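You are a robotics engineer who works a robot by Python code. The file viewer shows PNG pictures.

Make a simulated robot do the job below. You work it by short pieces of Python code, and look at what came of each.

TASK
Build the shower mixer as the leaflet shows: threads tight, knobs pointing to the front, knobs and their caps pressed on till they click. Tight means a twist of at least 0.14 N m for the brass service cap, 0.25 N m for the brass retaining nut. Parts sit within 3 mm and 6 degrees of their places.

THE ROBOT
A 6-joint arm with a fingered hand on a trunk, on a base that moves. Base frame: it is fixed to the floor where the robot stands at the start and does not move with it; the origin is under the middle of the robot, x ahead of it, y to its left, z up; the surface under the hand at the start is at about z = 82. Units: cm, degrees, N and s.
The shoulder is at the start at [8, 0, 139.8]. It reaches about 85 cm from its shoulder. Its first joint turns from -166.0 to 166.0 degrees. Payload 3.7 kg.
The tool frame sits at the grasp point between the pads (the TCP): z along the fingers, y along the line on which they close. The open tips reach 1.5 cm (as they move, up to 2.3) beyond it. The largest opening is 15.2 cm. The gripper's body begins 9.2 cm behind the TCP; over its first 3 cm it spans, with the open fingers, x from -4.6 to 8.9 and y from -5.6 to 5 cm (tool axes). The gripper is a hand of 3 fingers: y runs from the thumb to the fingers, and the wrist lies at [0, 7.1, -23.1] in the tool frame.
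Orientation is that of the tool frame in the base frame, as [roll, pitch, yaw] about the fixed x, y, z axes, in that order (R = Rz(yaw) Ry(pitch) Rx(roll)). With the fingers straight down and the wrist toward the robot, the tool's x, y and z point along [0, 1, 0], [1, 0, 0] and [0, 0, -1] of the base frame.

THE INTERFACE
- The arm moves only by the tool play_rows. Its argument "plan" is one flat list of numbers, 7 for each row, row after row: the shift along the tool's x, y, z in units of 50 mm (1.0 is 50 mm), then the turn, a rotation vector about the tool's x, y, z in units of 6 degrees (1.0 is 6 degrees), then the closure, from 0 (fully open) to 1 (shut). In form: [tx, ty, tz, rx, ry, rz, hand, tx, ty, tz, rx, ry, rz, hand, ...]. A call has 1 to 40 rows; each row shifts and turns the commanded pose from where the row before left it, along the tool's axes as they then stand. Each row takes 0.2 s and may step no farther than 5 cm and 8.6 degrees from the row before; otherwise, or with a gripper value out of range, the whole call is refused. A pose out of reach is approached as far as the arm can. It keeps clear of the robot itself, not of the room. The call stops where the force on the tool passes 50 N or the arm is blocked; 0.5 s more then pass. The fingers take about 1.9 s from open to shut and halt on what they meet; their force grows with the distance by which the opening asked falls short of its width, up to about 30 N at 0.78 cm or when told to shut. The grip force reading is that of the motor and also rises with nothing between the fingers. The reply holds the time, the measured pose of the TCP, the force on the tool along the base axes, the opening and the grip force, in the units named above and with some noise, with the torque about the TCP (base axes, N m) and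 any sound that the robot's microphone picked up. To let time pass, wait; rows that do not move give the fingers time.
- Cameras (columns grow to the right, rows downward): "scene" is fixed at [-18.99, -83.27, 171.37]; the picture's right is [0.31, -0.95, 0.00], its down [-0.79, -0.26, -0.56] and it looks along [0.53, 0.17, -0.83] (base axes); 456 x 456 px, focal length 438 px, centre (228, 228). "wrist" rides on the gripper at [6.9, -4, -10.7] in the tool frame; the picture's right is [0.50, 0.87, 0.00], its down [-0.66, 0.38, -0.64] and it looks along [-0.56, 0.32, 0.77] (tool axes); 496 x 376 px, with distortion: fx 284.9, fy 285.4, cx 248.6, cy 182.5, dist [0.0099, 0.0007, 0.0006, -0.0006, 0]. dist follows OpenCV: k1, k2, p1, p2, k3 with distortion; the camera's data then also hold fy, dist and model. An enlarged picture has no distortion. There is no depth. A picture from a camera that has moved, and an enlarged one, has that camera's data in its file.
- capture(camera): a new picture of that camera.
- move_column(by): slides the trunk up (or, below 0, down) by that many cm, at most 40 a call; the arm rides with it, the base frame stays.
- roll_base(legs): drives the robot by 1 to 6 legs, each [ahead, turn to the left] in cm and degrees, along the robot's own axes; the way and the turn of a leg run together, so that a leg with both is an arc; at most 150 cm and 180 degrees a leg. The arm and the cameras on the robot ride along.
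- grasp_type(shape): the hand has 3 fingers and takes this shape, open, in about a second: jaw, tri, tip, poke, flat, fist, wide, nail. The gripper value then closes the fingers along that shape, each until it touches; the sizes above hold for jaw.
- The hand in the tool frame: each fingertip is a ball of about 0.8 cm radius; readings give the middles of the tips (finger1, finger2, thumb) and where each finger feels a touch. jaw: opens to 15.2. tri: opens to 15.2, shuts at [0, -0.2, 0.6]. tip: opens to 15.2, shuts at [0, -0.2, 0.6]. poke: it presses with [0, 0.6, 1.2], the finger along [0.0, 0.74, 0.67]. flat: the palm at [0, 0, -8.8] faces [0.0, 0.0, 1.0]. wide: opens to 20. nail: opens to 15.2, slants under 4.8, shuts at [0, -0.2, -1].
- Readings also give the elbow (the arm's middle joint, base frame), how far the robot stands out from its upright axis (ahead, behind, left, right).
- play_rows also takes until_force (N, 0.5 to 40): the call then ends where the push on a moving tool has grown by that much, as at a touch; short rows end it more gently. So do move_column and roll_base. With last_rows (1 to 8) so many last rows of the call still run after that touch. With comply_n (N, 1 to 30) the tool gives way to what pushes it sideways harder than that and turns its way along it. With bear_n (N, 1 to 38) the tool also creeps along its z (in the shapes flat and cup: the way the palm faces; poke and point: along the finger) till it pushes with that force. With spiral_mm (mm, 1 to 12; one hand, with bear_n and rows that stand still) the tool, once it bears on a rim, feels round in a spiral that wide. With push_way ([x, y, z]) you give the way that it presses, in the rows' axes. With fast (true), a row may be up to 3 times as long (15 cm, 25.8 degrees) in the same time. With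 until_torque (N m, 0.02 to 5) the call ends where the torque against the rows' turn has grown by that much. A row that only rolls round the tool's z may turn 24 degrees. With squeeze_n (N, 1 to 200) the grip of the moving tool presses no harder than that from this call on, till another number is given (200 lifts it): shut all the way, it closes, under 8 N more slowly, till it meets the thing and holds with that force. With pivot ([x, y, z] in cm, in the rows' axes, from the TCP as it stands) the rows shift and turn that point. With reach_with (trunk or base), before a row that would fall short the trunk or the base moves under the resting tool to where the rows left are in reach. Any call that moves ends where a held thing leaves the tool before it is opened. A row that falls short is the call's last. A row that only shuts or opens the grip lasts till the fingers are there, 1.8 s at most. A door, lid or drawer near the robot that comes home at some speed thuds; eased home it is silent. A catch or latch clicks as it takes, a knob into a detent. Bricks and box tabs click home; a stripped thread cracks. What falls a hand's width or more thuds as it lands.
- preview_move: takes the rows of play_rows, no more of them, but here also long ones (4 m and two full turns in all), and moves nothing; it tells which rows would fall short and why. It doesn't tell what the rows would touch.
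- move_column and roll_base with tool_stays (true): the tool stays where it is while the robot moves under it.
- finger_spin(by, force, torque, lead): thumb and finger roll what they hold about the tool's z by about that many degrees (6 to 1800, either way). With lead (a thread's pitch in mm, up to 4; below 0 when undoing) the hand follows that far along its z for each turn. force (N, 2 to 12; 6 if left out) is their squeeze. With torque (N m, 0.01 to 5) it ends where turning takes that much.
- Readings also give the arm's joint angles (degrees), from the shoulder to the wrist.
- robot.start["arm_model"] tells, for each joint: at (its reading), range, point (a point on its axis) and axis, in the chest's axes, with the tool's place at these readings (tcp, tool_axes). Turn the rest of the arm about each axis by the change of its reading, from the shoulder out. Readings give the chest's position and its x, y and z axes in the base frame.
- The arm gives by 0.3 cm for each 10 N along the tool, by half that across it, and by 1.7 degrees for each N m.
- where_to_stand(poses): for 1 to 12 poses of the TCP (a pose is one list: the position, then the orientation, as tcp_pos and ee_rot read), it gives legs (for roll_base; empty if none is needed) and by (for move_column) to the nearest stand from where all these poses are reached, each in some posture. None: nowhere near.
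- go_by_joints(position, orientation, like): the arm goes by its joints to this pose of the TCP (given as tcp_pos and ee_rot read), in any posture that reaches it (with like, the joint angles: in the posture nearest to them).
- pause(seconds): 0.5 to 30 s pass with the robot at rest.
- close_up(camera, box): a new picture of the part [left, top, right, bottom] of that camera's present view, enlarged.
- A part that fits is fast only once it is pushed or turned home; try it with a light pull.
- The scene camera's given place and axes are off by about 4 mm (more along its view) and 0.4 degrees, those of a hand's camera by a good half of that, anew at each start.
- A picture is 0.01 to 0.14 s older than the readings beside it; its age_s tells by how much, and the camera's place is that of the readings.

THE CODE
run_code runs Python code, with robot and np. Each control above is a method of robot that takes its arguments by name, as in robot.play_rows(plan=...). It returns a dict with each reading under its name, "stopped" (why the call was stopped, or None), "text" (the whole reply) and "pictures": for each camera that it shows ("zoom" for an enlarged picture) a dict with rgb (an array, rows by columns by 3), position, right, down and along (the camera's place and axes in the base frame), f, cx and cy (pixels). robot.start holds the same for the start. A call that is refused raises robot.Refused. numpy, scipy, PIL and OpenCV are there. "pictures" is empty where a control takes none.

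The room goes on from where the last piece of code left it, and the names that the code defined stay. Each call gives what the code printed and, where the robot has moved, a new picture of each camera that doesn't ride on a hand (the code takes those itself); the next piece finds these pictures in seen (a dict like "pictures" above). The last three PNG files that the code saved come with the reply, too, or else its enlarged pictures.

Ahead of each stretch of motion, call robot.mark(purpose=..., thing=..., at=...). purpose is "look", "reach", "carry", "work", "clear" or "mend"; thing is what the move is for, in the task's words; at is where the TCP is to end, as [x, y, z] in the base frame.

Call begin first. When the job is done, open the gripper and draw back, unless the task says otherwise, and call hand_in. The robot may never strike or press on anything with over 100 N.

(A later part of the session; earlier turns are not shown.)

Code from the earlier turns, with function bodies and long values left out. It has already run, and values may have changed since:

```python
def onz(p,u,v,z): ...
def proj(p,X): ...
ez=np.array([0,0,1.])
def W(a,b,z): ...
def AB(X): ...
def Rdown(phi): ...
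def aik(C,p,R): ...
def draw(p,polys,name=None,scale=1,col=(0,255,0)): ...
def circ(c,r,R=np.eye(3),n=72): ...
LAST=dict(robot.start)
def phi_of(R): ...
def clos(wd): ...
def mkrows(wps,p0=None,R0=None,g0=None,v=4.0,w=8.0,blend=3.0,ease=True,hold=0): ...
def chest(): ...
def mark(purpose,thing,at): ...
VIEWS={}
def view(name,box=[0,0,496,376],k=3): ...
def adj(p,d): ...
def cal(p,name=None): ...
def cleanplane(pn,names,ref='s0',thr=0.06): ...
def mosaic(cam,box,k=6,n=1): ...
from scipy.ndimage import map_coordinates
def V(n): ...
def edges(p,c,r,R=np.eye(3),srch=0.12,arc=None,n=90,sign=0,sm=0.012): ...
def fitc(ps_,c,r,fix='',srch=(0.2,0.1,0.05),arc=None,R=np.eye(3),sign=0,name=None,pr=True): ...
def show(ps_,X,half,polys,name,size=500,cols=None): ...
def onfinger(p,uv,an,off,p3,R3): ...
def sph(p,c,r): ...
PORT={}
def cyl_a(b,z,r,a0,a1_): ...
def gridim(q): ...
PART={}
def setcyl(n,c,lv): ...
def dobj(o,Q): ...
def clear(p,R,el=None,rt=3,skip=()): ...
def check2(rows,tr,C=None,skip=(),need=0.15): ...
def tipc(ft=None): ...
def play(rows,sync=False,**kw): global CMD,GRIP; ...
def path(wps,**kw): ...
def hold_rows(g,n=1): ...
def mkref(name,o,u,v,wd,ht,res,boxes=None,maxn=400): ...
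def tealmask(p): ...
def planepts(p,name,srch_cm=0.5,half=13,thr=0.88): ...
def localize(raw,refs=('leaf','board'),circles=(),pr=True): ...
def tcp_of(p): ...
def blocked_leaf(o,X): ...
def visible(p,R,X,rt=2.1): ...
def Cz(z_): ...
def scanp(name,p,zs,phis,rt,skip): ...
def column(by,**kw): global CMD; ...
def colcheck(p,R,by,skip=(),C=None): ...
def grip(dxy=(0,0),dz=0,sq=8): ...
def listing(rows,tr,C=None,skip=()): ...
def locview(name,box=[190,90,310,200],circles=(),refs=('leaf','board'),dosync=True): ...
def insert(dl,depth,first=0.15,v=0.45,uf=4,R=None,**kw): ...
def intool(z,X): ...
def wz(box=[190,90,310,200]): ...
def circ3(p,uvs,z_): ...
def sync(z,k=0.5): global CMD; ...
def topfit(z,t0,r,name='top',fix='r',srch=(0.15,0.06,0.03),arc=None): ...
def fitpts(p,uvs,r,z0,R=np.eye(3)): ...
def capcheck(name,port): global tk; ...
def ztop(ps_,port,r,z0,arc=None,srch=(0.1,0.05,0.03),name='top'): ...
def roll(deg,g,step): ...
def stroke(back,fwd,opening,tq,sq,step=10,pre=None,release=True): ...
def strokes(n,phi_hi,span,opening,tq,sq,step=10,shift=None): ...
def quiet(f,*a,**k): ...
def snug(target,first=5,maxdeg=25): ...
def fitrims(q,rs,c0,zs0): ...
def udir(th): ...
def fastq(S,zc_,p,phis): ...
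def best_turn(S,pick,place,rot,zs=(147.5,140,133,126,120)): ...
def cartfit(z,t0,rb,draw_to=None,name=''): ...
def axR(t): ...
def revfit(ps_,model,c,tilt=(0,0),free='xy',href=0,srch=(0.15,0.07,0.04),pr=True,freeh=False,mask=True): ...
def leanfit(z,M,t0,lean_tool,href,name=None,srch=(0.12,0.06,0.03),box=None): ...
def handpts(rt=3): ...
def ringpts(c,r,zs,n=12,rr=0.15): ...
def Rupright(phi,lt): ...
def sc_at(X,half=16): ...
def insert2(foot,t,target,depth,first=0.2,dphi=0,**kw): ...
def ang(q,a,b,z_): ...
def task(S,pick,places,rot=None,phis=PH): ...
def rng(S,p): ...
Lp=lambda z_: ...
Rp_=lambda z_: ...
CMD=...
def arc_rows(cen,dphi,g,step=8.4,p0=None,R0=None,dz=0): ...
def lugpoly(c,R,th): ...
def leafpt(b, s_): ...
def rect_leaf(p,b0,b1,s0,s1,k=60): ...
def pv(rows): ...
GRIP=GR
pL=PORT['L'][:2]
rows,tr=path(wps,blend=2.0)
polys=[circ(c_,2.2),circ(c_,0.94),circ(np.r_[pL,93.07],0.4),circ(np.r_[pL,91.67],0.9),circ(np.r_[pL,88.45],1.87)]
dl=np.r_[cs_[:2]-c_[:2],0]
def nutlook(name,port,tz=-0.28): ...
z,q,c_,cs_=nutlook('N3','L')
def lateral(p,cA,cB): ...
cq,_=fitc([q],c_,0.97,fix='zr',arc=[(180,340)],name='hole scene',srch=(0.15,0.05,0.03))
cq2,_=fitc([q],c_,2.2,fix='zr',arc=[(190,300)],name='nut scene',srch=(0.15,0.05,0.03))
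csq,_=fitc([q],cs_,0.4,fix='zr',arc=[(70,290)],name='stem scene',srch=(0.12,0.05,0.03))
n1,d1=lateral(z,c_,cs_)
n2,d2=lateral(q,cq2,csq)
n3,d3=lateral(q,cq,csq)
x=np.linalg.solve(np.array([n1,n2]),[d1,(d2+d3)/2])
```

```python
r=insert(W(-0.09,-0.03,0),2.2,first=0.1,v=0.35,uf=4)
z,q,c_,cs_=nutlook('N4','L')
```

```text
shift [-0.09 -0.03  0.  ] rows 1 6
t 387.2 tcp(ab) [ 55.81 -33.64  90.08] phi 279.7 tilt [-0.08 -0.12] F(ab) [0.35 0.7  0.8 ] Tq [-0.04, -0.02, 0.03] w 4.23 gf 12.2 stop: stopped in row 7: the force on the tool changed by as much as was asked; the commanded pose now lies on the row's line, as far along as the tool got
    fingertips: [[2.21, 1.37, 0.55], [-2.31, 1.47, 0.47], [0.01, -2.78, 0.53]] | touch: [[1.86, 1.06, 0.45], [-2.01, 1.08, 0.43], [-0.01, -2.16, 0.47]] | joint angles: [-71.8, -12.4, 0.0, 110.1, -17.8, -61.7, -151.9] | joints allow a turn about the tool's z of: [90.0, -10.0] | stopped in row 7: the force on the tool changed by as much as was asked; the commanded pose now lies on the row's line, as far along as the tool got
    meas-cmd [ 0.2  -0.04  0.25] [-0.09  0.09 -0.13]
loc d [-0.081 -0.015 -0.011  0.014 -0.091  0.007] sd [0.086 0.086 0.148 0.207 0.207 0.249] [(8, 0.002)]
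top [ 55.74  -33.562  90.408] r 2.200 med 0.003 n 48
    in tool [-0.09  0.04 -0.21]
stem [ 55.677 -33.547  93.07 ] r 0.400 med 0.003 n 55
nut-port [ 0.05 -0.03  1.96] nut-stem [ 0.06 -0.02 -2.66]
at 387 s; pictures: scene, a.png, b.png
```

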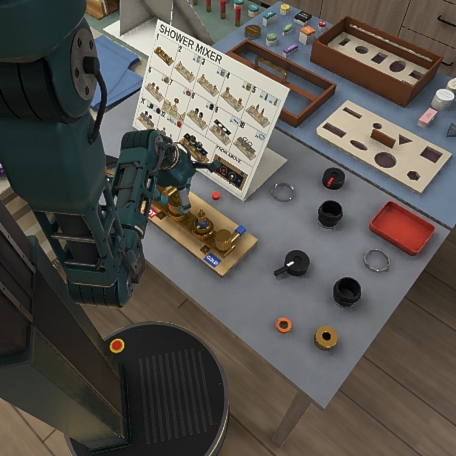

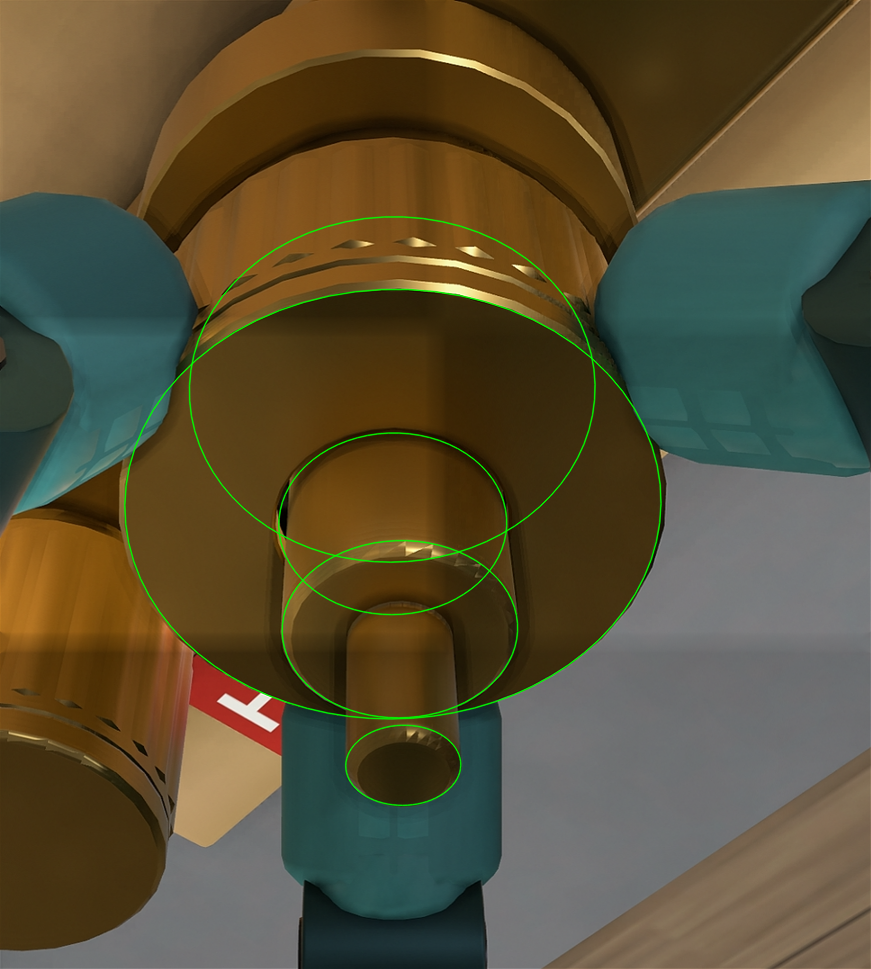

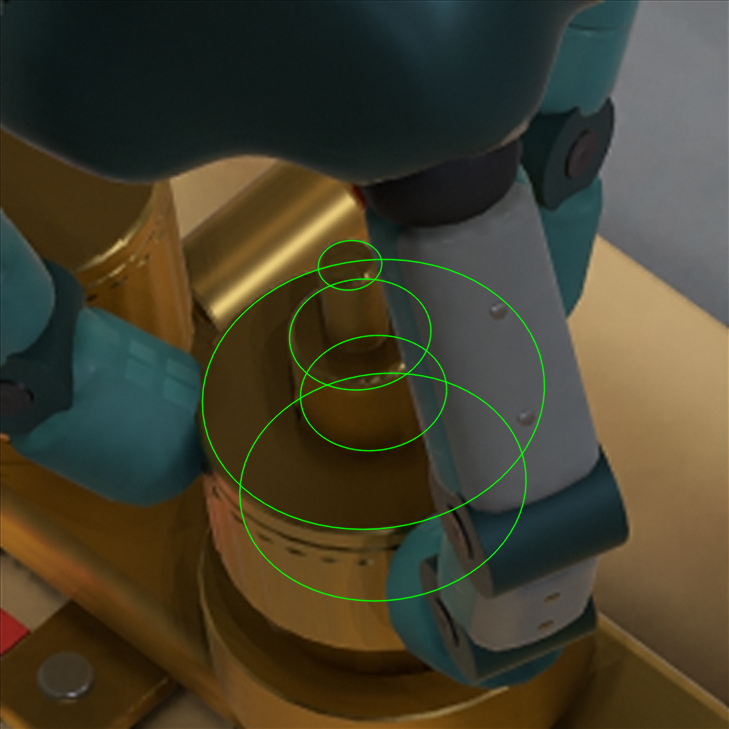

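```python
HELD=None; HP=None
p=np.r_[pL,90.18]
for rt in (2.8,3.15,3.3): print(rt,clear(p,Rdown(240),None,rt,('L','R')))
mark('work','brass retaining nut',np.r_[pL,90.1])
r=play(roll(80,1.0,10),until_torque=0.15,squeeze_n=12); print(tipc())
z,q,c_,cs_=nutlook('N5','L')
```

```text
2.8 (0.19, 'f2tip-hotvalve')
3.15 (0.05, 'f2tip-hotvalve')
3.3 (-0.05, 'f2tip-hotvalve')
t 389.3 tcp(ab) [ 55.83 -33.62  90.07] phi 199.8 tilt [ 0.13 -0.06] F(ab) [ 2.83  1.77 -0.1 ] Tq [-0.02, -0.02, 0.05] w 4.19 gf 11.8 stop: None
    fingertips: [[2.32, 1.34, 0.59], [-2.4, 1.32, 0.5], [0.01, -2.78, 0.53]] | touch: [[1.88, 1.1, 0.63], [-1.85, 1.09, 0.52], [0.06, -2.21, 0.5]] | joint angles: [-79.1, 1.6, 0.0, 95.8, -39.5, -109.8, -77.7] | joints allow a turn about the tool's z of: [10.0, -90.0]
    meas-cmd [ 0.01  0.02 -0.01] [-0.03 -0.21  0.1 ]
(array([-0.03, -0.05,  0.54]), np.float64(2.732702827562894))
loc d [ 0.065 -0.048 -0.015 -0.203  0.022 -0.102] sd [0.05  0.055 0.052 0.103 0.096 0.083] [(122, 0.003)]
top [ 55.729 -33.506  90.365] r 2.200 med 0.004 n 48
    in tool [-0.13  0.06 -0.19]
stem [ 55.725 -33.495  93.07 ] r 0.400 med 0.003 n 55
nut-port [0.04 0.03 1.92] nut-stem [ 0.   -0.01 -2.7 ]
at 389 s; pictures: scene, a.png, b.png
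```

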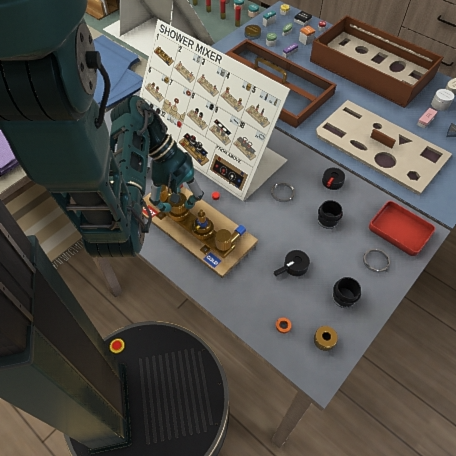

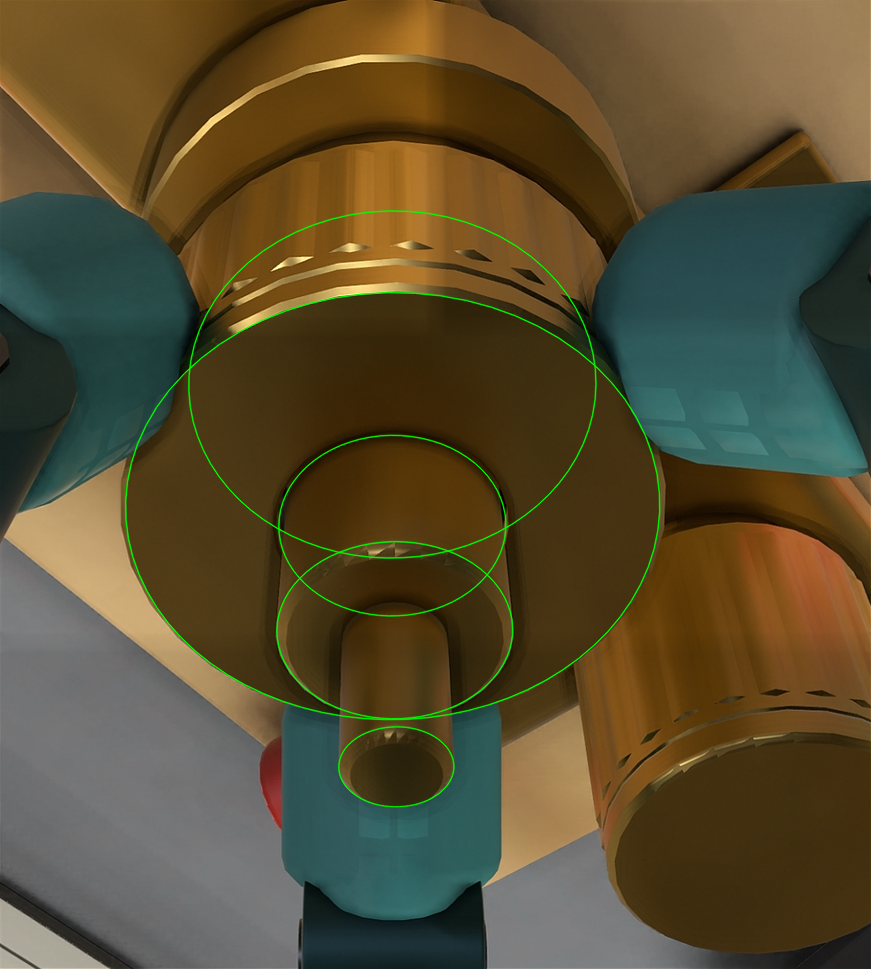

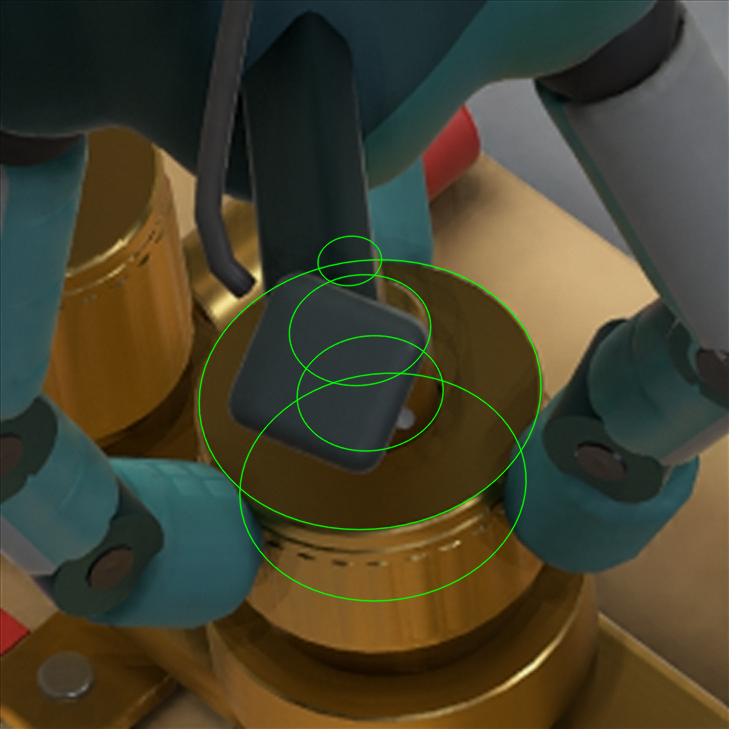

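```python
g=clos(4.95)
Rn=Rdown(208); r0,_=mkrows([(CMD[0]+W(0.04,0.02,0.06),Rn,g)],CMD[0],CMD[1],g,ease=False,w=8.5)
r=play(np.vstack([hold_rows(g),r0,roll(-32,g,23)]),until_torque=0.15)
print(r.get('touch'))
q=sc_at(np.r_[pL,90]+W(0,3.5,0),20); draw(q,[],'b.png',2)
z=wz([180,120,320,260]); draw(z,[],'a.png',1.5)
```

```text
t 391.4 tcp(ab) [ 55.81 -33.6   90.1 ] phi 240.2 tilt [0.19 0.12] F(ab) [0.06 0.35 0.1 ] Tq [0.0, 0.03, 0.01] w 5.04 gf 0.1 stop: None
    fingertips: [[2.83, 1.62, 0.54], [-2.77, 1.63, 0.65], [-0.02, -3.28, 0.63]] | joint angles: [-79.4, -6.7, 0.0, 104.9, -37.9, -84.8, -109.1] | joints allow a turn about the tool's z of: [50.0, -50.0]
    meas-cmd [-0.04  0.01 -0.04] [ 0.04 -0.22  0.2 ]
None
at 391 s; pictures: scene, b.png, a.png
```

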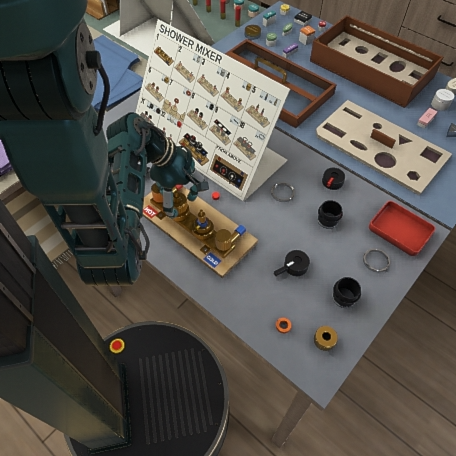

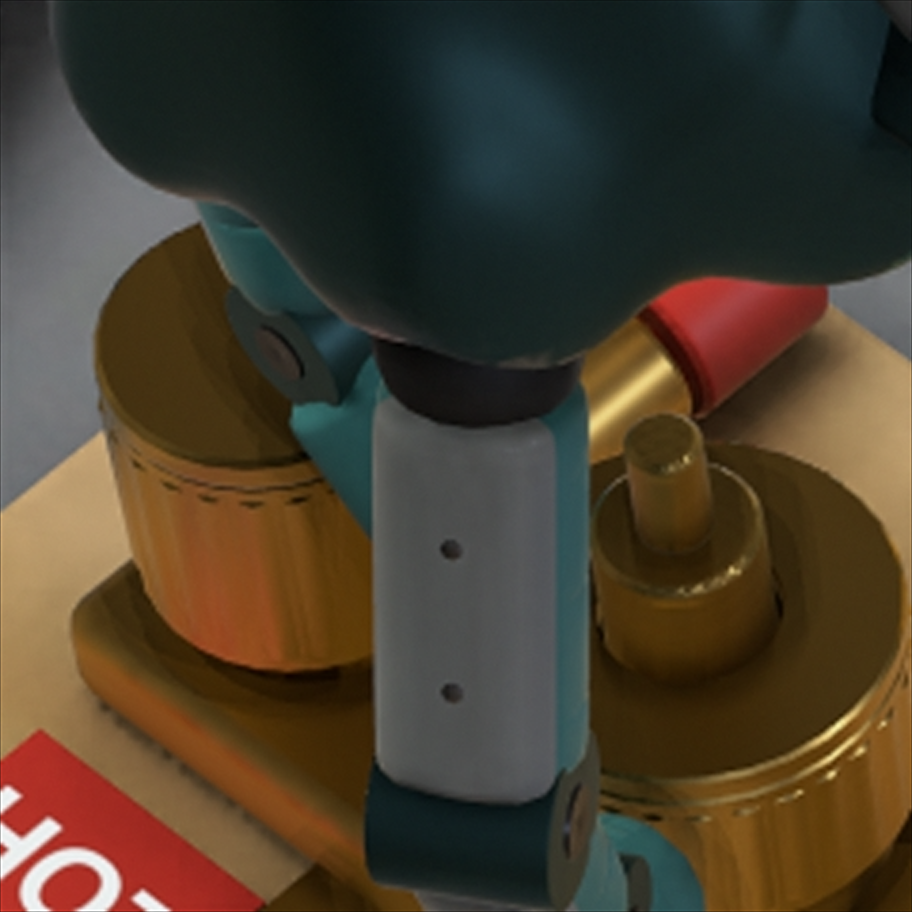

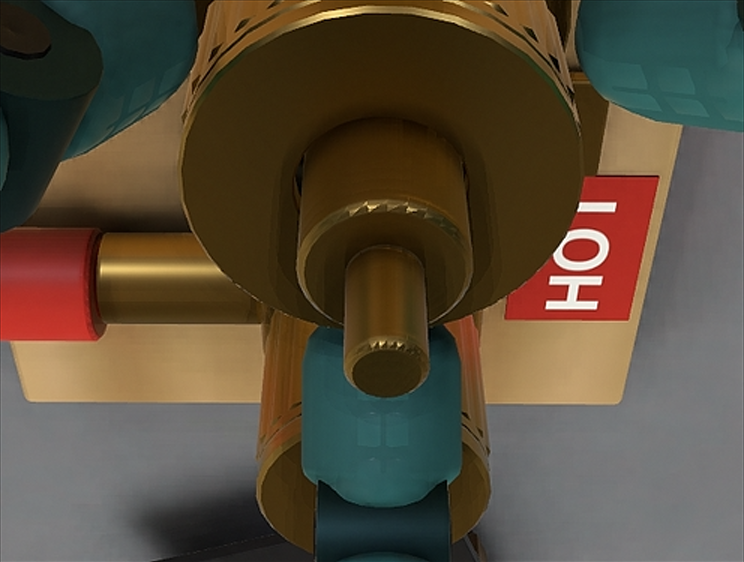

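```python
r=strokes(5,288,90,4.95,0.2,12,step=11.3)
z,q,c_,cs_=nutlook('N6','L',tz=0.0)
```

```text
t 395.0 tcp(ab) [ 55.7  -33.4   90.14] phi 197.9 tilt [ 0. -0.] F(ab) [2.   1.42 0.1 ] Tq [-0.04, -0.01, 0.01] w 4.12 gf 12.7 stop: None
    fingertips: [[2.33, 1.43, 0.59], [-2.25, 1.34, 0.52], [-0.02, -2.84, 0.63]] | touch: [[1.76, 1.08, 0.56], [-1.75, 0.98, 0.6], [0.07, -2.29, 0.59]] | joint angles: [-78.9, 2.0, 0.0, 95.5, -39.0, -110.8, -76.3] | joints allow a turn about the tool's z of: [0.0, -90.0]
    meas-cmd [-0.15  0.21  0.  ] [-0.   0.  -0.1]
t 400.1 tcp(ab) [ 55.78 -33.54  90.16] phi 197.7 tilt [0.16 0.16] F(ab) [ 1.89  0.17 -0.4 ] Tq [-0.02, 0.0, 0.05] w 4.01 gf 11.6 stop: None
    fingertips: [[2.41, 1.32, 0.62], [-2.37, 1.44, 0.67], [-0.02, -2.84, 0.63]] | touch: [[1.77, 1.11, 0.63], [-1.89, 1.08, 0.53], [-0.01, -2.2, 0.59]] | joint angles: [-78.9, 1.8, 0.0, 95.7, -39.1, -110.7, -76.1] | joints allow a turn about the tool's z of: [0.0, -90.0]
    meas-cmd [-0.07  0.08  0.02] [ 0.08 -0.21 -0.3 ]
t 404.6 tcp(ab) [ 55.8  -33.54  90.16] phi 198.0 tilt [0.19 0.06] F(ab) [0.86 1.79 0.3 ] Tq [-0.04, -0.02, 0.03] w 4.0 gf 12.7 stop: None
    fingertips: [[2.41, 1.32, 0.62], [-2.37, 1.44, 0.67], [-0.02, -2.84, 0.63]] | touch: [[1.91, 1.09, 0.6], [-1.88, 1.08, 0.47], [-0.02, -2.21, 0.58]] | joint angles: [-78.9, 1.8, 0.0, 95.7, -39.1, -110.5, -76.4] | joints allow a turn about the tool's z of: [0.0, -90.0]
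    meas-cmd [-0.05  0.07  0.02] [-0.02 -0.2   0.  ]
t 409.7 tcp(ab) [ 55.79 -33.49  90.11] phi 197.6 tilt [0.26 0.19] F(ab) [2.04 2.09 0.4 ] Tq [-0.01, -0.02, 0.04] w 3.98 gf 12.3 stop: None
    fingertips: [[2.29, 1.38, 0.68], [-2.21, 1.31, 0.59], [-0.02, -2.84, 0.63]] | touch: [[1.78, 1.12, 0.59], [-1.84, 1.0, 0.65], [-0.02, -2.33, 0.62]] | joint angles: [-79.0, 1.8, 0.0, 95.6, -39.1, -110.7, -75.8] | joints allow a turn about the tool's z of: [0.0, -90.0]
    meas-cmd [-0.06  0.12 -0.03] [ 0.07 -0.31 -0.4 ]
t 414.7 tcp(ab) [ 55.79 -33.52  90.13] phi 198.1 tilt [0.38 0.12] F(ab) [2.76 0.43 0.7 ] Tq [-0.02, -0.01, 0.04] w 4.05 gf 12.2 stop: None
    fingertips: [[2.29, 1.38, 0.68], [-2.46, 1.4, 0.51], [-0.02, -2.84, 0.63]] | touch: [[1.83, 1.08, 0.57], [-1.86, 1.05, 0.53], [-0.01, -2.21, 0.6]] | joint angles: [-79.0, 1.7, 0.0, 95.8, -39.1, -110.6, -76.2] | joints allow a turn about the tool's z of: [0.0, -90.0]
    meas-cmd [-0.06  0.09 -0.01] [-0.04 -0.4   0.1 ]
loc d [-0.057 -0.131 -0.043 -0.112  0.04  -0.291] sd [0.049 0.055 0.05  0.103 0.093 0.081] [(130, 0.004)]
top [ 55.726 -33.493  90.166] r 2.200 med 0.003 n 42
    in tool [-0.13  0.05  0.01]
stem [ 55.717 -33.49   93.07 ] r 0.400 med 0.002 n 55
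nut-port [0.04 0.04 1.72] nut-stem [ 0.01 -0.   -2.9 ]
at 415 s; pictures: scene, a.png, b.png
```

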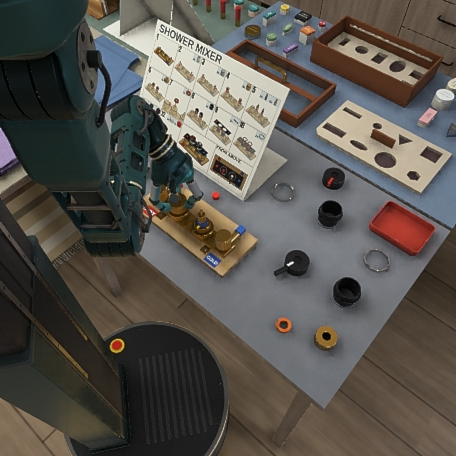

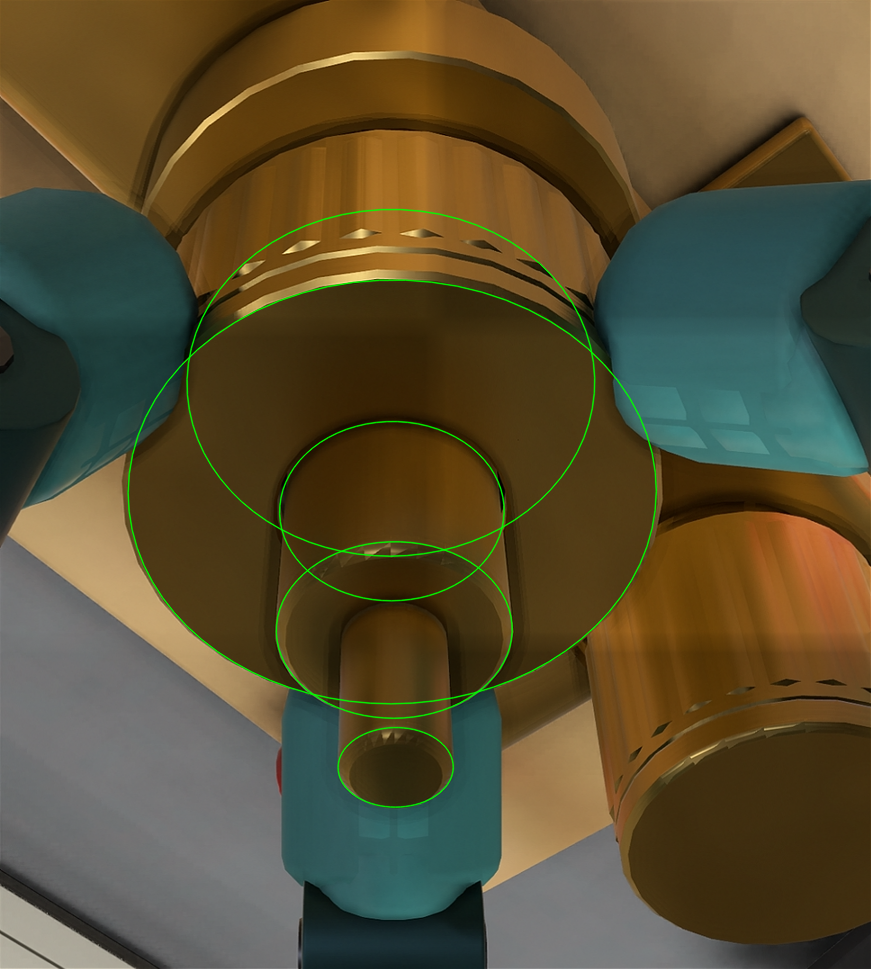

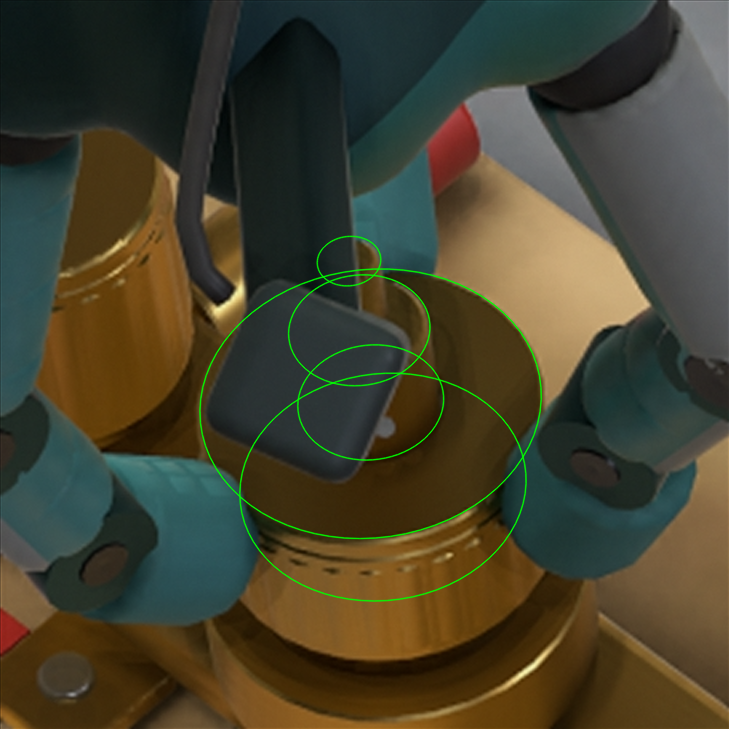

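```python
r=strokes(7,288,90,4.95,0.22,12,step=11.3)
z,q,c_,cs_=nutlook('N7','L',tz=0.2)
```

```text
t 419.9 tcp(ab) [ 55.82 -33.39  90.07] phi 198.1 tilt [0.29 0.09] F(ab) [ 5.94  1.38 -0.4 ] Tq [-0.03, 0.04, 0.06] w 3.99 gf 12.1 stop: None
    fingertips: [[2.4, 1.36, 0.64], [-2.35, 1.35, 0.53], [-0.02, -2.84, 0.63]] | touch: [[1.96, 1.16, 0.62], [-1.92, 1.01, 0.48], [0.07, -2.18, 0.62]] | joint angles: [-78.9, 1.8, 0.0, 95.6, -39.0, -110.5, -76.2] | joints allow a turn about the tool's z of: [0.0, -90.0]
    meas-cmd [-0.03  0.23 -0.07] [-0.03 -0.3   0.1 ]
t 426.1 tcp(ab) [ 55.82 -33.43  90.1 ] phi 198.0 tilt [ 0.25 -0.13] F(ab) [4.29 0.67 0.  ] Tq [-0.05, -0.03, 0.05] w 4.03 gf 12.5 stop: None
    fingertips: [[2.39, 1.43, 0.52], [-2.38, 1.41, 0.43], [0.02, -2.74, 0.6]] | touch: [[1.85, 1.06, 0.49], [-1.89, 1.13, 0.51], [-0.02, -2.25, 0.61]] | joint angles: [-79.0, 1.9, 0.0, 95.4, -39.2, -110.7, -76.1] | joints allow a turn about the tool's z of: [0.0, -90.0]
    meas-cmd [-0.03  0.19 -0.04] [-0.22 -0.18 -0.  ]
t 431.4 tcp(ab) [ 55.85 -33.41  90.11] phi 198.0 tilt [ 0.38 -0.19] F(ab) [ 3.13 -0.17  0.2 ] Tq [0.0, 0.0, 0.03] w 3.94 gf 12.0 stop: None
    fingertips: [[2.44, 1.47, 0.64], [-2.33, 1.33, 0.5], [0.02, -2.74, 0.6]] | touch: [[1.9, 1.07, 0.6], [-1.87, 1.11, 0.55], [-0.02, -2.14, 0.64]] | joint angles: [-79.1, 1.9, 0.0, 95.4, -39.3, -110.7, -76.0] | joints allow a turn about the tool's z of: [0.0, -90.0]
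    meas-cmd [ 0.    0.21 -0.03] [-0.33 -0.27 -0.  ]
t 436.5 tcp(ab) [ 55.79 -33.38  90.1 ] phi 198.0 tilt [ 0.35 -0.1 ] F(ab) [ 3.68  0.07 -0.3 ] Tq [0.01, -0.05, 0.02] w 4.05 gf 12.5 stop: None
    fingertips: [[2.33, 1.32, 0.52], [-2.23, 1.44, 0.55], [-0.03, -2.83, 0.62]] | touch: [[1.85, 1.14, 0.66], [-1.94, 1.06, 0.59], [-0.02, -2.25, 0.65]] | joint angles: [-79.2, 1.8, 0.0, 95.6, -39.3, -110.6, -76.0] | joints allow a turn about the tool's z of: [0.0, -90.0]
    meas-cmd [-0.06  0.23 -0.04] [-0.23 -0.28 -0.  ]
t 441.2 tcp(ab) [ 55.7  -33.39  90.12] phi 197.8 tilt [-0.06  0.19] F(ab) [2.29 1.   0.3 ] Tq [-0.01, 0.02, 0.07] w 3.92 gf 11.0 stop: None
    fingertips: [[2.42, 1.33, 0.61], [-2.29, 1.32, 0.6], [0.02, -2.87, 0.56]] | touch: [[1.91, 1.11, 0.55], [-1.8, 1.01, 0.55], [0.09, -2.36, 0.62]] | joint angles: [-78.8, 2.1, 0.0, 95.4, -38.9, -110.8, -76.3] | joints allow a turn about the tool's z of: [0.0, -90.0]
    meas-cmd [-0.15  0.23 -0.02] [ 0.2  -0.02 -0.2 ]
t 445.9 tcp(ab) [ 55.72 -33.58  90.12] phi 198.0 tilt [0.29 0.09] F(ab) [1.99 1.95 0.7 ] Tq [-0.01, -0.04, 0.02] w 3.76 gf 8.3 stop: None
    fingertips: [[2.42, 1.33, 0.61], [-2.44, 1.4, 0.61], [-0.06, -2.71, 0.74]] | touch: [[1.86, 1.12, 0.57], [-1.88, 1.12, 0.65], [0.08, -2.13, 0.75]] | joint angles: [-78.9, 1.7, 0.0, 95.8, -39.1, -110.5, -76.2] | joints allow a turn about the tool's z of: [0.0, -90.0]
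    meas-cmd [-0.13  0.04 -0.02] [-0.03 -0.3   0.  ]
t 450.4 tcp(ab) [ 55.74 -33.57  90.13] phi 222.9 tilt [0.37 0.34] F(ab) [ 2.5   0.76 -0.1 ] Tq [-0.01, -0.02, 0.02] w 3.79 gf 11.6 stop: stopped in row 14: the torque grew by the amount asked; the commanded pose is now the measured one
    fingertips: [[2.42, 1.33, 0.61], [-2.44, 1.4, 0.61], [-0.05, -2.81, 0.59]] | touch: [[1.94, 1.27, 0.6], [-2.01, 1.07, 0.6], [0.13, -2.24, 0.58]] | joint angles: [-80.0, -3.2, 0.0, 101.2, -40.3, -95.7, -95.1] | joints allow a turn about the tool's z of: [30.0, -70.0] | stopped in row 14: the torque grew by the amount asked; the commanded pose is now the measured one
    meas-cmd [-0.11  0.05 -0.01] [ 0.06 -0.5  24.9 ]
loc d [-0.045 -0.103 -0.019 -0.161 -0.017 -0.156] sd [0.036 0.017 0.024 0.034 0.073 0.032] [(106, 0.004), (30, 0.003)]
top [ 55.729 -33.489  89.878] r 2.200 med 0.004 n 45
    in tool [-0.11  0.11  0.27]
stem [ 55.693 -33.536  93.07 ] r 0.400 med 0.002 n 55
nut-port [0.04 0.05 1.43] nut-stem [ 0.04  0.05 -3.19]
at 450 s; pictures: scene, a.png, b.png
```

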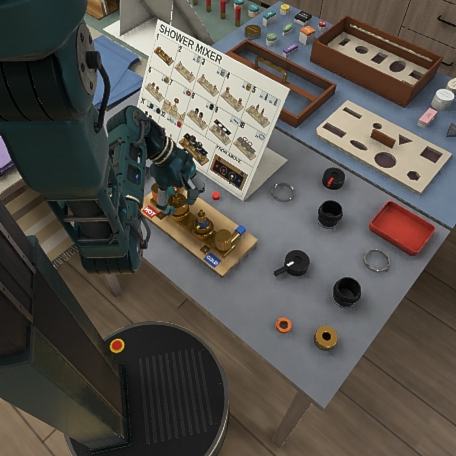

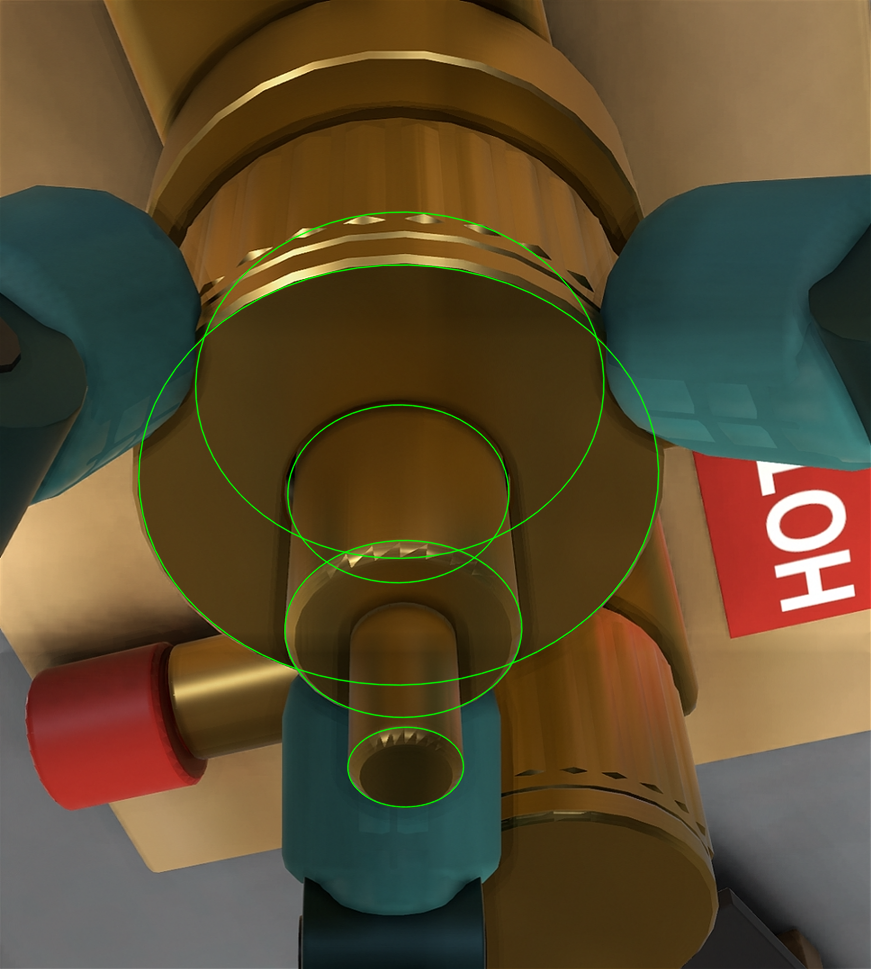

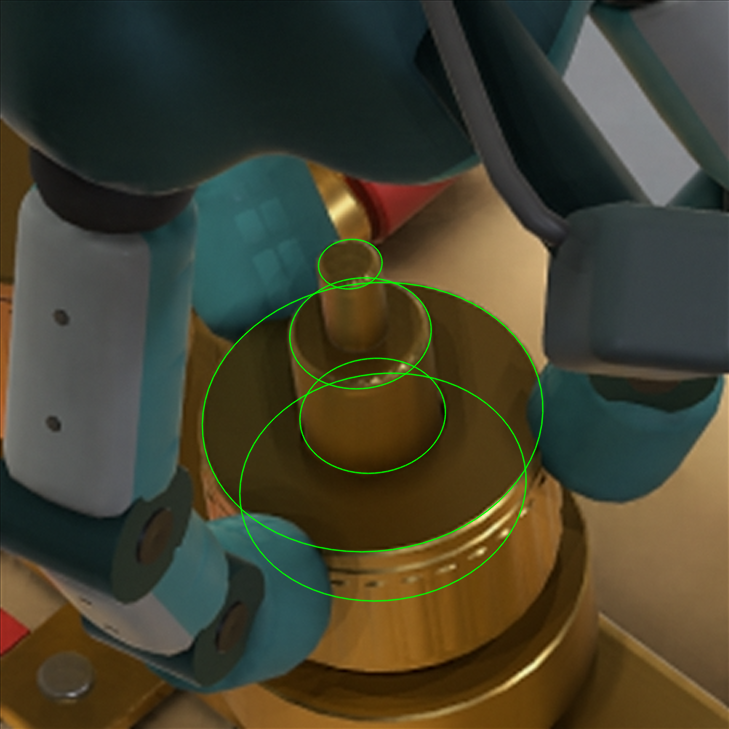

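```python
r=quiet(play,hold_rows(1.0,1),squeeze_n=16); print(r['grasp_force'],r['torque'])
out=snug(0.32,first=5,maxdeg=18)
print(LAST['text'][:500])
```

```text
t 451.1 [ 55.75 -33.56  90.12] phi 223.2 F [ 0.85 -0.94 -1.2 ] Tq [-0.01, 0.04, 0.0] gf 10.9 tipc [-0.03 -0.02] None []
10.9 [-0.01, 0.04, 0.0]
t 452.1 [ 55.73 -33.56  90.14] phi 218.4 F [ 1.8  -0.63 -0.6 ] Tq [-0.04, -0.02, 0.14] gf 16.0 tipc [-0.03  0.01] None []
t 453.2 [ 55.75 -33.54  90.13] phi 214.3 F [ 2.53  0.45 -0.3 ] Tq [-0.01, -0.03, 0.0] gf 15.3 tipc [-0.03 -0.02] None []
t 454.3 [ 55.78 -33.59  90.13] phi 210.1 F [ 0.77 -0.76 -0.3 ] Tq [0.0, 0.01, 0.04] gf 11.3 tipc [-0.03  0.06] None []
t 455.1 [ 55.77 -33.6   90.14] phi 206.3 F [ 1.4 -0.7  0.5] Tq [0.0, -0.01, 0.13] gf 16.5 tipc [-0.03  0.06] None []
t 455.9 [ 55.75 -33.57  90.12] phi 202.2 F [ 1.84 -2.47  0.8 ] Tq [-0.04, -0.02, 0.29] gf 16.0 tipc [0.03 0.03] None []
[(5, 0.14), (9.0, 0.0), (13.0, 0.04), (17.0, 0.13), (21.0, 0.29)]
time: 455.9
tcp_pos: [37.74, -53.02, 90.12]
ee_rot: [-179.9, 0.4, 178.7]
force: [0.7, -3.0, 0.8]
torque: [-0.04, -0.02, 0.29]
grip_width: 3.9
grasp_force: 16.0
shape: tip
fingertips: [[2.42, 1.33, 0.61], [-2.31, 1.43, 0.6], [0.06, -2.7, 0.58]]
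touch: [[1.87, 1.15, 0.53], [-1.86, 1.09, 0.62], [-0.03, -2.15, 0.6]]
joint angles: [-79.4, 1.0, 0.0, 96.5, -39.8, -108.1, -79.3]
elbow: [12.61, -54.13, 113.11]
joints allow a turn about the tool's z of: [10.0, -90.0]
trunk travel left (down, up): [-83.3,
at 456 s; pictures: scene
```

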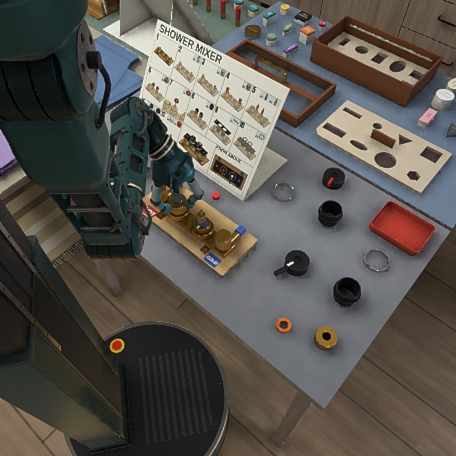

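```python
r=play(np.vstack([roll(2,1.0,3),hold_rows(1.0,2)]))
print(r['torque'],r['grasp_force'])
z,q,c_,cs_=nutlook('N8','L',tz=0.25)
```

```text
t 456.7 tcp(ab) [ 55.75 -33.57  90.14] phi 200.8 tilt [ 0.44 -0.04] F(ab) [ 1.67 -2.33 -0.2 ] Tq [0.01, 0.01, 0.3] w 3.9 gf 15.7 stop: None
    mean force: [-0.27, -1.55, 0.03] | fingertips: [[2.42, 1.33, 0.61], [-2.31, 1.43, 0.6], [0.06, -2.7, 0.58]] | touch: [[1.94, 1.08, 0.58], [-1.91, 1.13, 0.63], [-0.03, -2.25, 0.52]] | joint angles: [-79.3, 1.3, 0.0, 96.2, -39.7, -109.0, -78.1] | joints allow a turn about the tool's z of: [10.0, -90.0]
    meas-cmd [ 0.01 -0.01  0.01] [-0.39  0.08  0.9 ]
[0.01, 0.01, 0.3] 15.7
loc d [ 0.027 -0.096 -0.033 -0.168 -0.076  0.078] sd [0.051 0.054 0.053 0.1   0.095 0.084] [(120, 0.003)]
top [ 55.744 -33.492  89.898] r 2.200 med 0.003 n 40
    in tool [-0.09  0.11  0.26]
stem [ 55.707 -33.523  93.07 ] r 0.400 med 0.002 n 55
nut-port [0.05 0.04 1.45] nut-stem [ 0.04  0.03 -3.17]
at 457 s; pictures: scene, a.png, b.png
```

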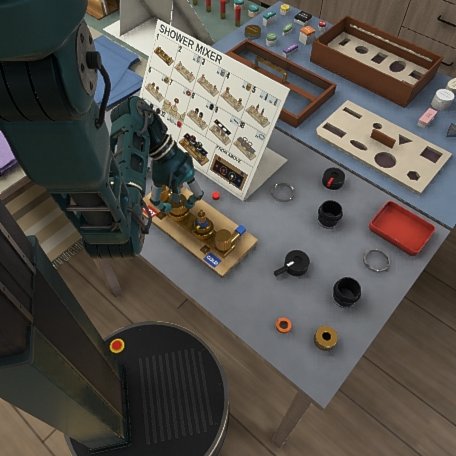

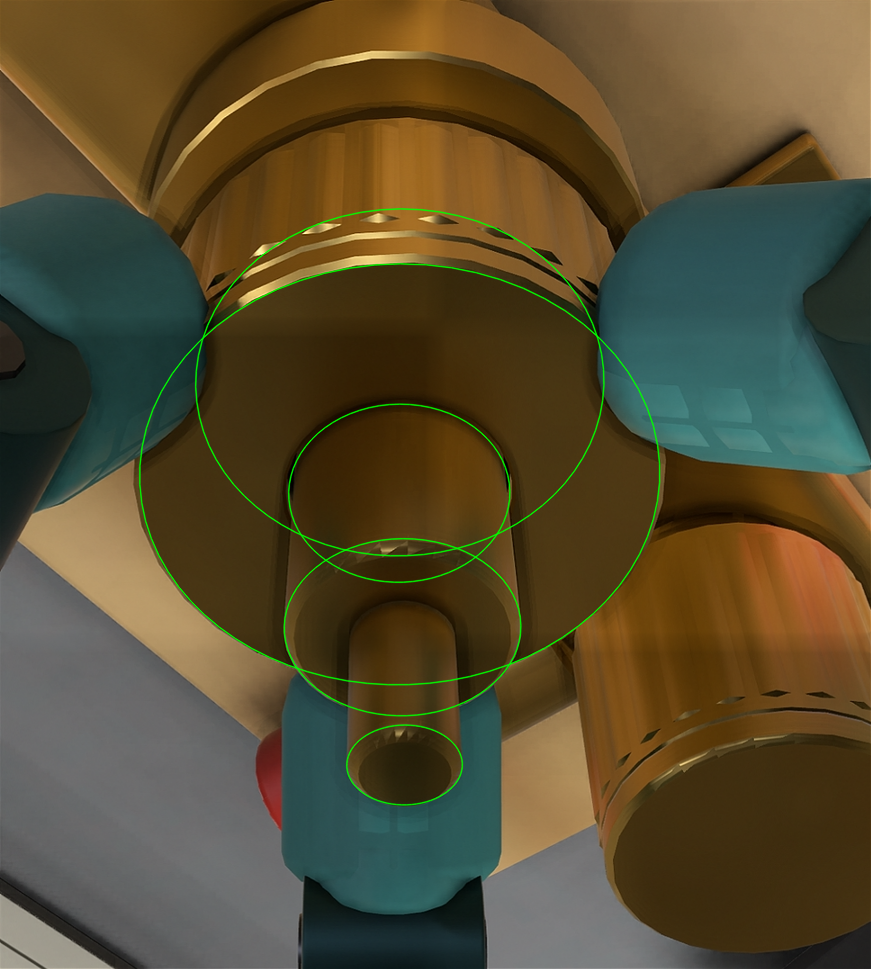

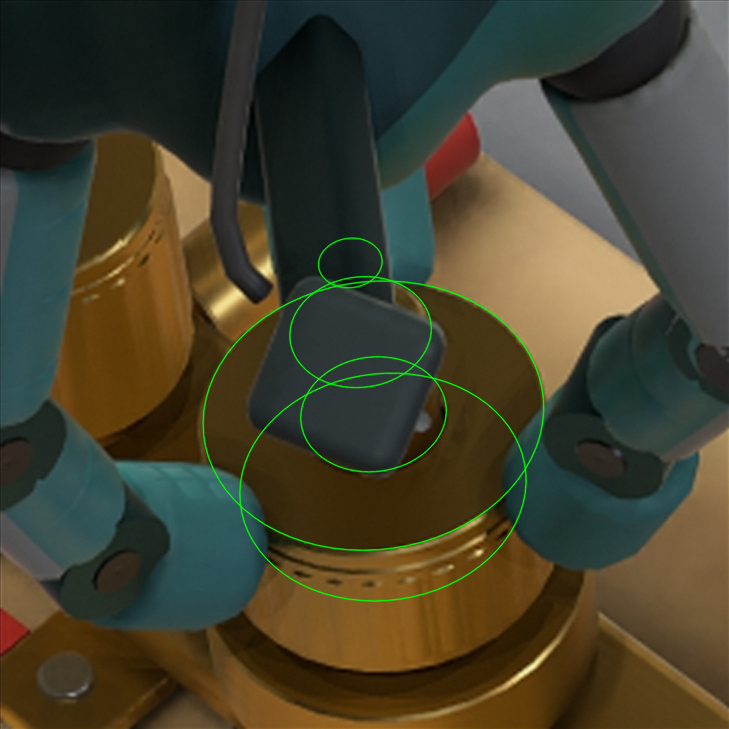

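```python
r=robot.capture(camera='wrist'); print(r.keys())
if 'torque' in r: print([robot.capture(camera='wrist')['torque'][2] for _ in range(8)])
def knurl(name,zt,port='L',h=0.42,r=2.24):
    p=cal(VIEWS[name]); c_,_=fitc([p],tcp_of(p)[0]+tcp_of(p)[1]@np.array([-0.1,0.1,0.26]),2.2,fix='r',arc=[(100,260),(-40,40)],pr=False)
    a0=phi_of(tcp_of(p)[1])+30; an=np.arange(a0-40,a0+40,0.25); out=0
    for hh in np.linspace(h-0.08,h+0.08,5):
        X=np.array([c_+W(r*np.cos(np.radians(a)),r*np.sin(np.radians(a)),-hh) for a in an]); uv=proj(p,X)
        out=out+map_coordinates(p['rgb'].astype(float).sum(2),[uv[:,1],uv[:,0]],order=1)
    from scipy.signal import find_peaks; from scipy.ndimage import gaussian_filter1d
    s_=gaussian_filter1d(out,4)-gaussian_filter1d(out,30); pk,_=find_peaks(s_,distance=30,height=20); return an[pk].round(1)
print(knurl('N7',0),knurl('N8',0))
```

```text
dict_keys(['stopped', 'text', 'taken', 'pictures'])
[219.5 246.8 275.3] [235.3 261.8]
at 457 s; pictures: none, as the robot has not moved
```

```python
for name,px in (('N7',[(306,232),(363,219),(422,219),(478,232)]),('N8',[(320,229),(378,218),(437,218),(493,231)])):
    p=cal(VIEWS[name]); c_,_=fitc([p],tcp_of(p)[0]+tcp_of(p)[1]@np.array([-0.1,0.1,0.26]),2.2,fix='r',arc=[(100,260),(-40,40)],pr=False)
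    ds=[AB(onz(p,u/0.9,v/0.9,c_[2]-0.5)-c_) for u,v in px]; print(name,[(round(np.degrees(np.arctan2(d[1],d[0]))%360,1),round(np.hypot(*d[:2]),2)) for d in ds],phi_of(tcp_of(p)[1]))
print([robot.pause(seconds=0.5)['torque'][2] for _ in range(2)])
```

```text
N7 [(np.float64(271.5), np.float64(2.33)), (np.float64(260.2), np.float64(2.33)), (np.float64(248.9), np.float64(2.32)), (np.float64(237.7), np.float64(2.29))] 222.78313596473936
N8 [(np.float64(246.9), np.float64(2.31)), (np.float64(235.5), np.float64(2.32)), (np.float64(224.2), np.float64(2.34)), (np.float64(213.0), np.float64(2.32))] 200.84973613161102
[0.23, 0.27]
at 458 s; pictures: scene
```

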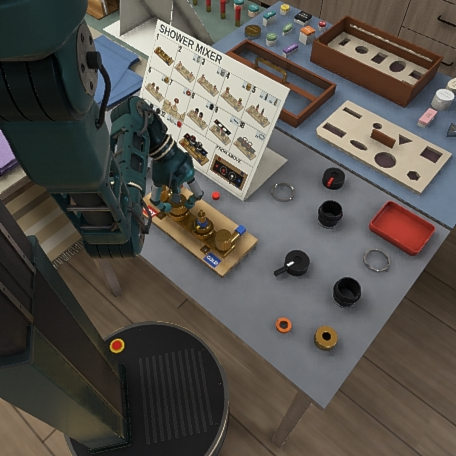

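```python
sync(z)
g=clos(4.95)
tgt=np.r_[pL+0*pL,89.62]
print(clear(tgt,Rdown(213),None,3.3,('L','R')),aik(chest(),tgt,Rdown(199))[1])
rows,tr=mkrows([(tgt,Rdown(213),g)],CMD[0],CMD[1],g,ease=False,w=8)
r=play(np.vstack([hold_rows(g),rows,hold_rows(1.0,2)]),squeeze_n=20); print(tipc(),r.get('touch'))
out=snug(0.34,first=4,maxdeg=13)
```

```text
sync by [-0.05 -0.06  0.03] [-0.34 -0.07  0.84]
(0.49, 'f2tip-hotvalve') 5.75993079260617
t 460.4 tcp(ab) [ 55.78 -33.55  89.58] phi 212.6 tilt [ 0.02 -0.22] F(ab) [-0.05 -0.89  0.  ] Tq [-0.03, 0.01, -0.1] w 4.0 gf 19.6 stop: None
    mean force: [-0.33, -0.58, 0.31] | fingertips: [[2.31, 1.25, 0.57], [-2.37, 1.4, 0.48], [-0.08, -2.81, 0.62]] | touch: [[1.9, 1.02, 0.61], [-1.91, 1.09, 0.53], [-0.19, -2.3, 0.65]] | joint angles: [-80.0, -0.7, 0.0, 97.3, -40.5, -101.7, -86.7] | joints allow a turn about the tool's z of: [20.0, -80.0]
    meas-cmd [ 0.09 -0.01 -0.04] [-0.21  0.07 -0.4 ]
(array([-0.08, -0.08,  0.56]), np.float64(2.7305307313171667)) [[1.9, 1.02, 0.61], [-1.91, 1.09, 0.53], [-0.19, -2.3, 0.65]]
t 461.5 [ 55.8  -33.54  89.58] phi 209.4 F [-0.39 -0.61  0.1 ] Tq [-0.02, 0.02, 0.25] gf 20.4 tipc [-0.   -0.12] None []
t 462.0 [ 55.78 -33.55  89.58] phi 206.5 F [ 0.49  0.87 -0.6 ] Tq [-0.02, -0.02, 0.38] gf 19.5 tipc [-0.03 -0.11] None []
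[(4, 0.25), (6.9, 0.38)]
at 462 s; pictures: scene
```

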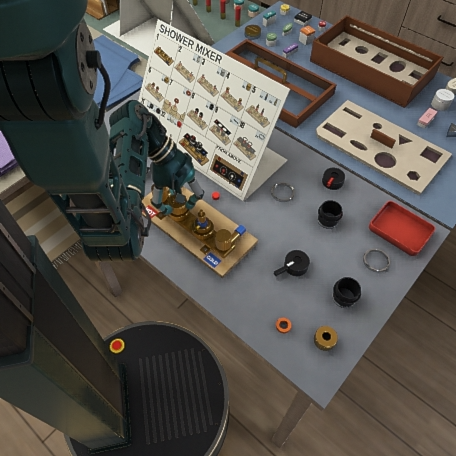

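```python
setcyl('nutL',np.r_[pL,87.3],[(2.65,2.25)])
cN=PART['nut2']['c']*[1,1,0]+ez*82.25; hov=np.r_[cN[:2],87.4]
g=clos(4.95)
rows,tr=mkrows([(np.r_[pL,96.3],Rdown(214),g),(W(55.5,-47,96.7),Rdown(206),None),(W(53.6,-75,91),Rdown(186),clos(5.7)),(hov+0.8*ez,Rdown(184),None),(hov,None,None)],CMD[0],CMD[1],g,blend=2.5)
GR=GRIP; GRIP=g; ok=check2(rows,tr,need=0.1); GRIP=GR
if ok:
    mark('clear','brass retaining nut',np.r_[pL,96.3])
    play(hold_rows(g))
    mark('reach','brass retaining nut',np.r_[cN[:2],84.7])
    play(rows)
    z=cal(view('n2',[180,50,320,200],k=5))
    ct,t_=topfit(z,[0,0,2.5],2.2,fix='r',arc=[(80,280),(-40,40)],srch=(0.4,0.15,0.05))
    draw(z,[circ(ct,2.2),circ(ct,0.94),circ(ct-2.6*ez,2.22)],'a.png',0.8)
```

```text
rows 16 joint margin (4.7, array([ -77.,   -2.,    0.,  113.,  -43., -110.,  -99.])) clear (0.36, 'f1tip-nutL') elbow z 113 | every row is in reach
t 464.2 tcp(ab) [ 55.63 -33.5   89.6 ] phi 206.0 tilt [-0.14 -0.4 ] F(ab) [ 0.84 -0.18  0.1 ] Tq [0.0, -0.01, -0.01] w 4.93 gf 0.1 stop: None
    mean force: [0.12, 0.24, -0.51] | fingertips: [[2.75, 1.55, 0.57], [-2.82, 1.57, 0.63], [0.0, -3.36, 0.53]] | joint angles: [-79.7, 0.6, 0.0, 95.8, -40.0, -105.6, -81.7] | joints allow a turn about the tool's z of: [10.0, -80.0]
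    meas-cmd [-0.06  0.03 -0.02] [-0.31  0.29 -0.11]
t 467.9 tcp(ab) [ 53.17 -78.17  87.5 ] phi 183.8 tilt [-0.03  0.4 ] F(ab) [-0.73 -0.32  0.2 ] Tq [-0.01, -0.02, 0.0] w 5.59 gf 0.1 stop: None
    fingertips: [[3.23, 1.8, 0.56], [-3.23, 1.8, 0.6], [-0.07, -3.67, 0.62]] | joint angles: [9.4, 5.3, 0.0, 85.7, -27.6, -61.3, -133.6] | joints allow a turn about the tool's z of: [130.0, -20.0]
    meas-cmd [-0.32  0.18  0.1 ] [ 0.38 -0.13 -0.2 ]
top [ 53.36  -78.306  84.989] r 2.200 med 0.003 n 70
    in tool [-0.27 -0.05  2.56]
at 468 s; pictures: scene, a.png
```

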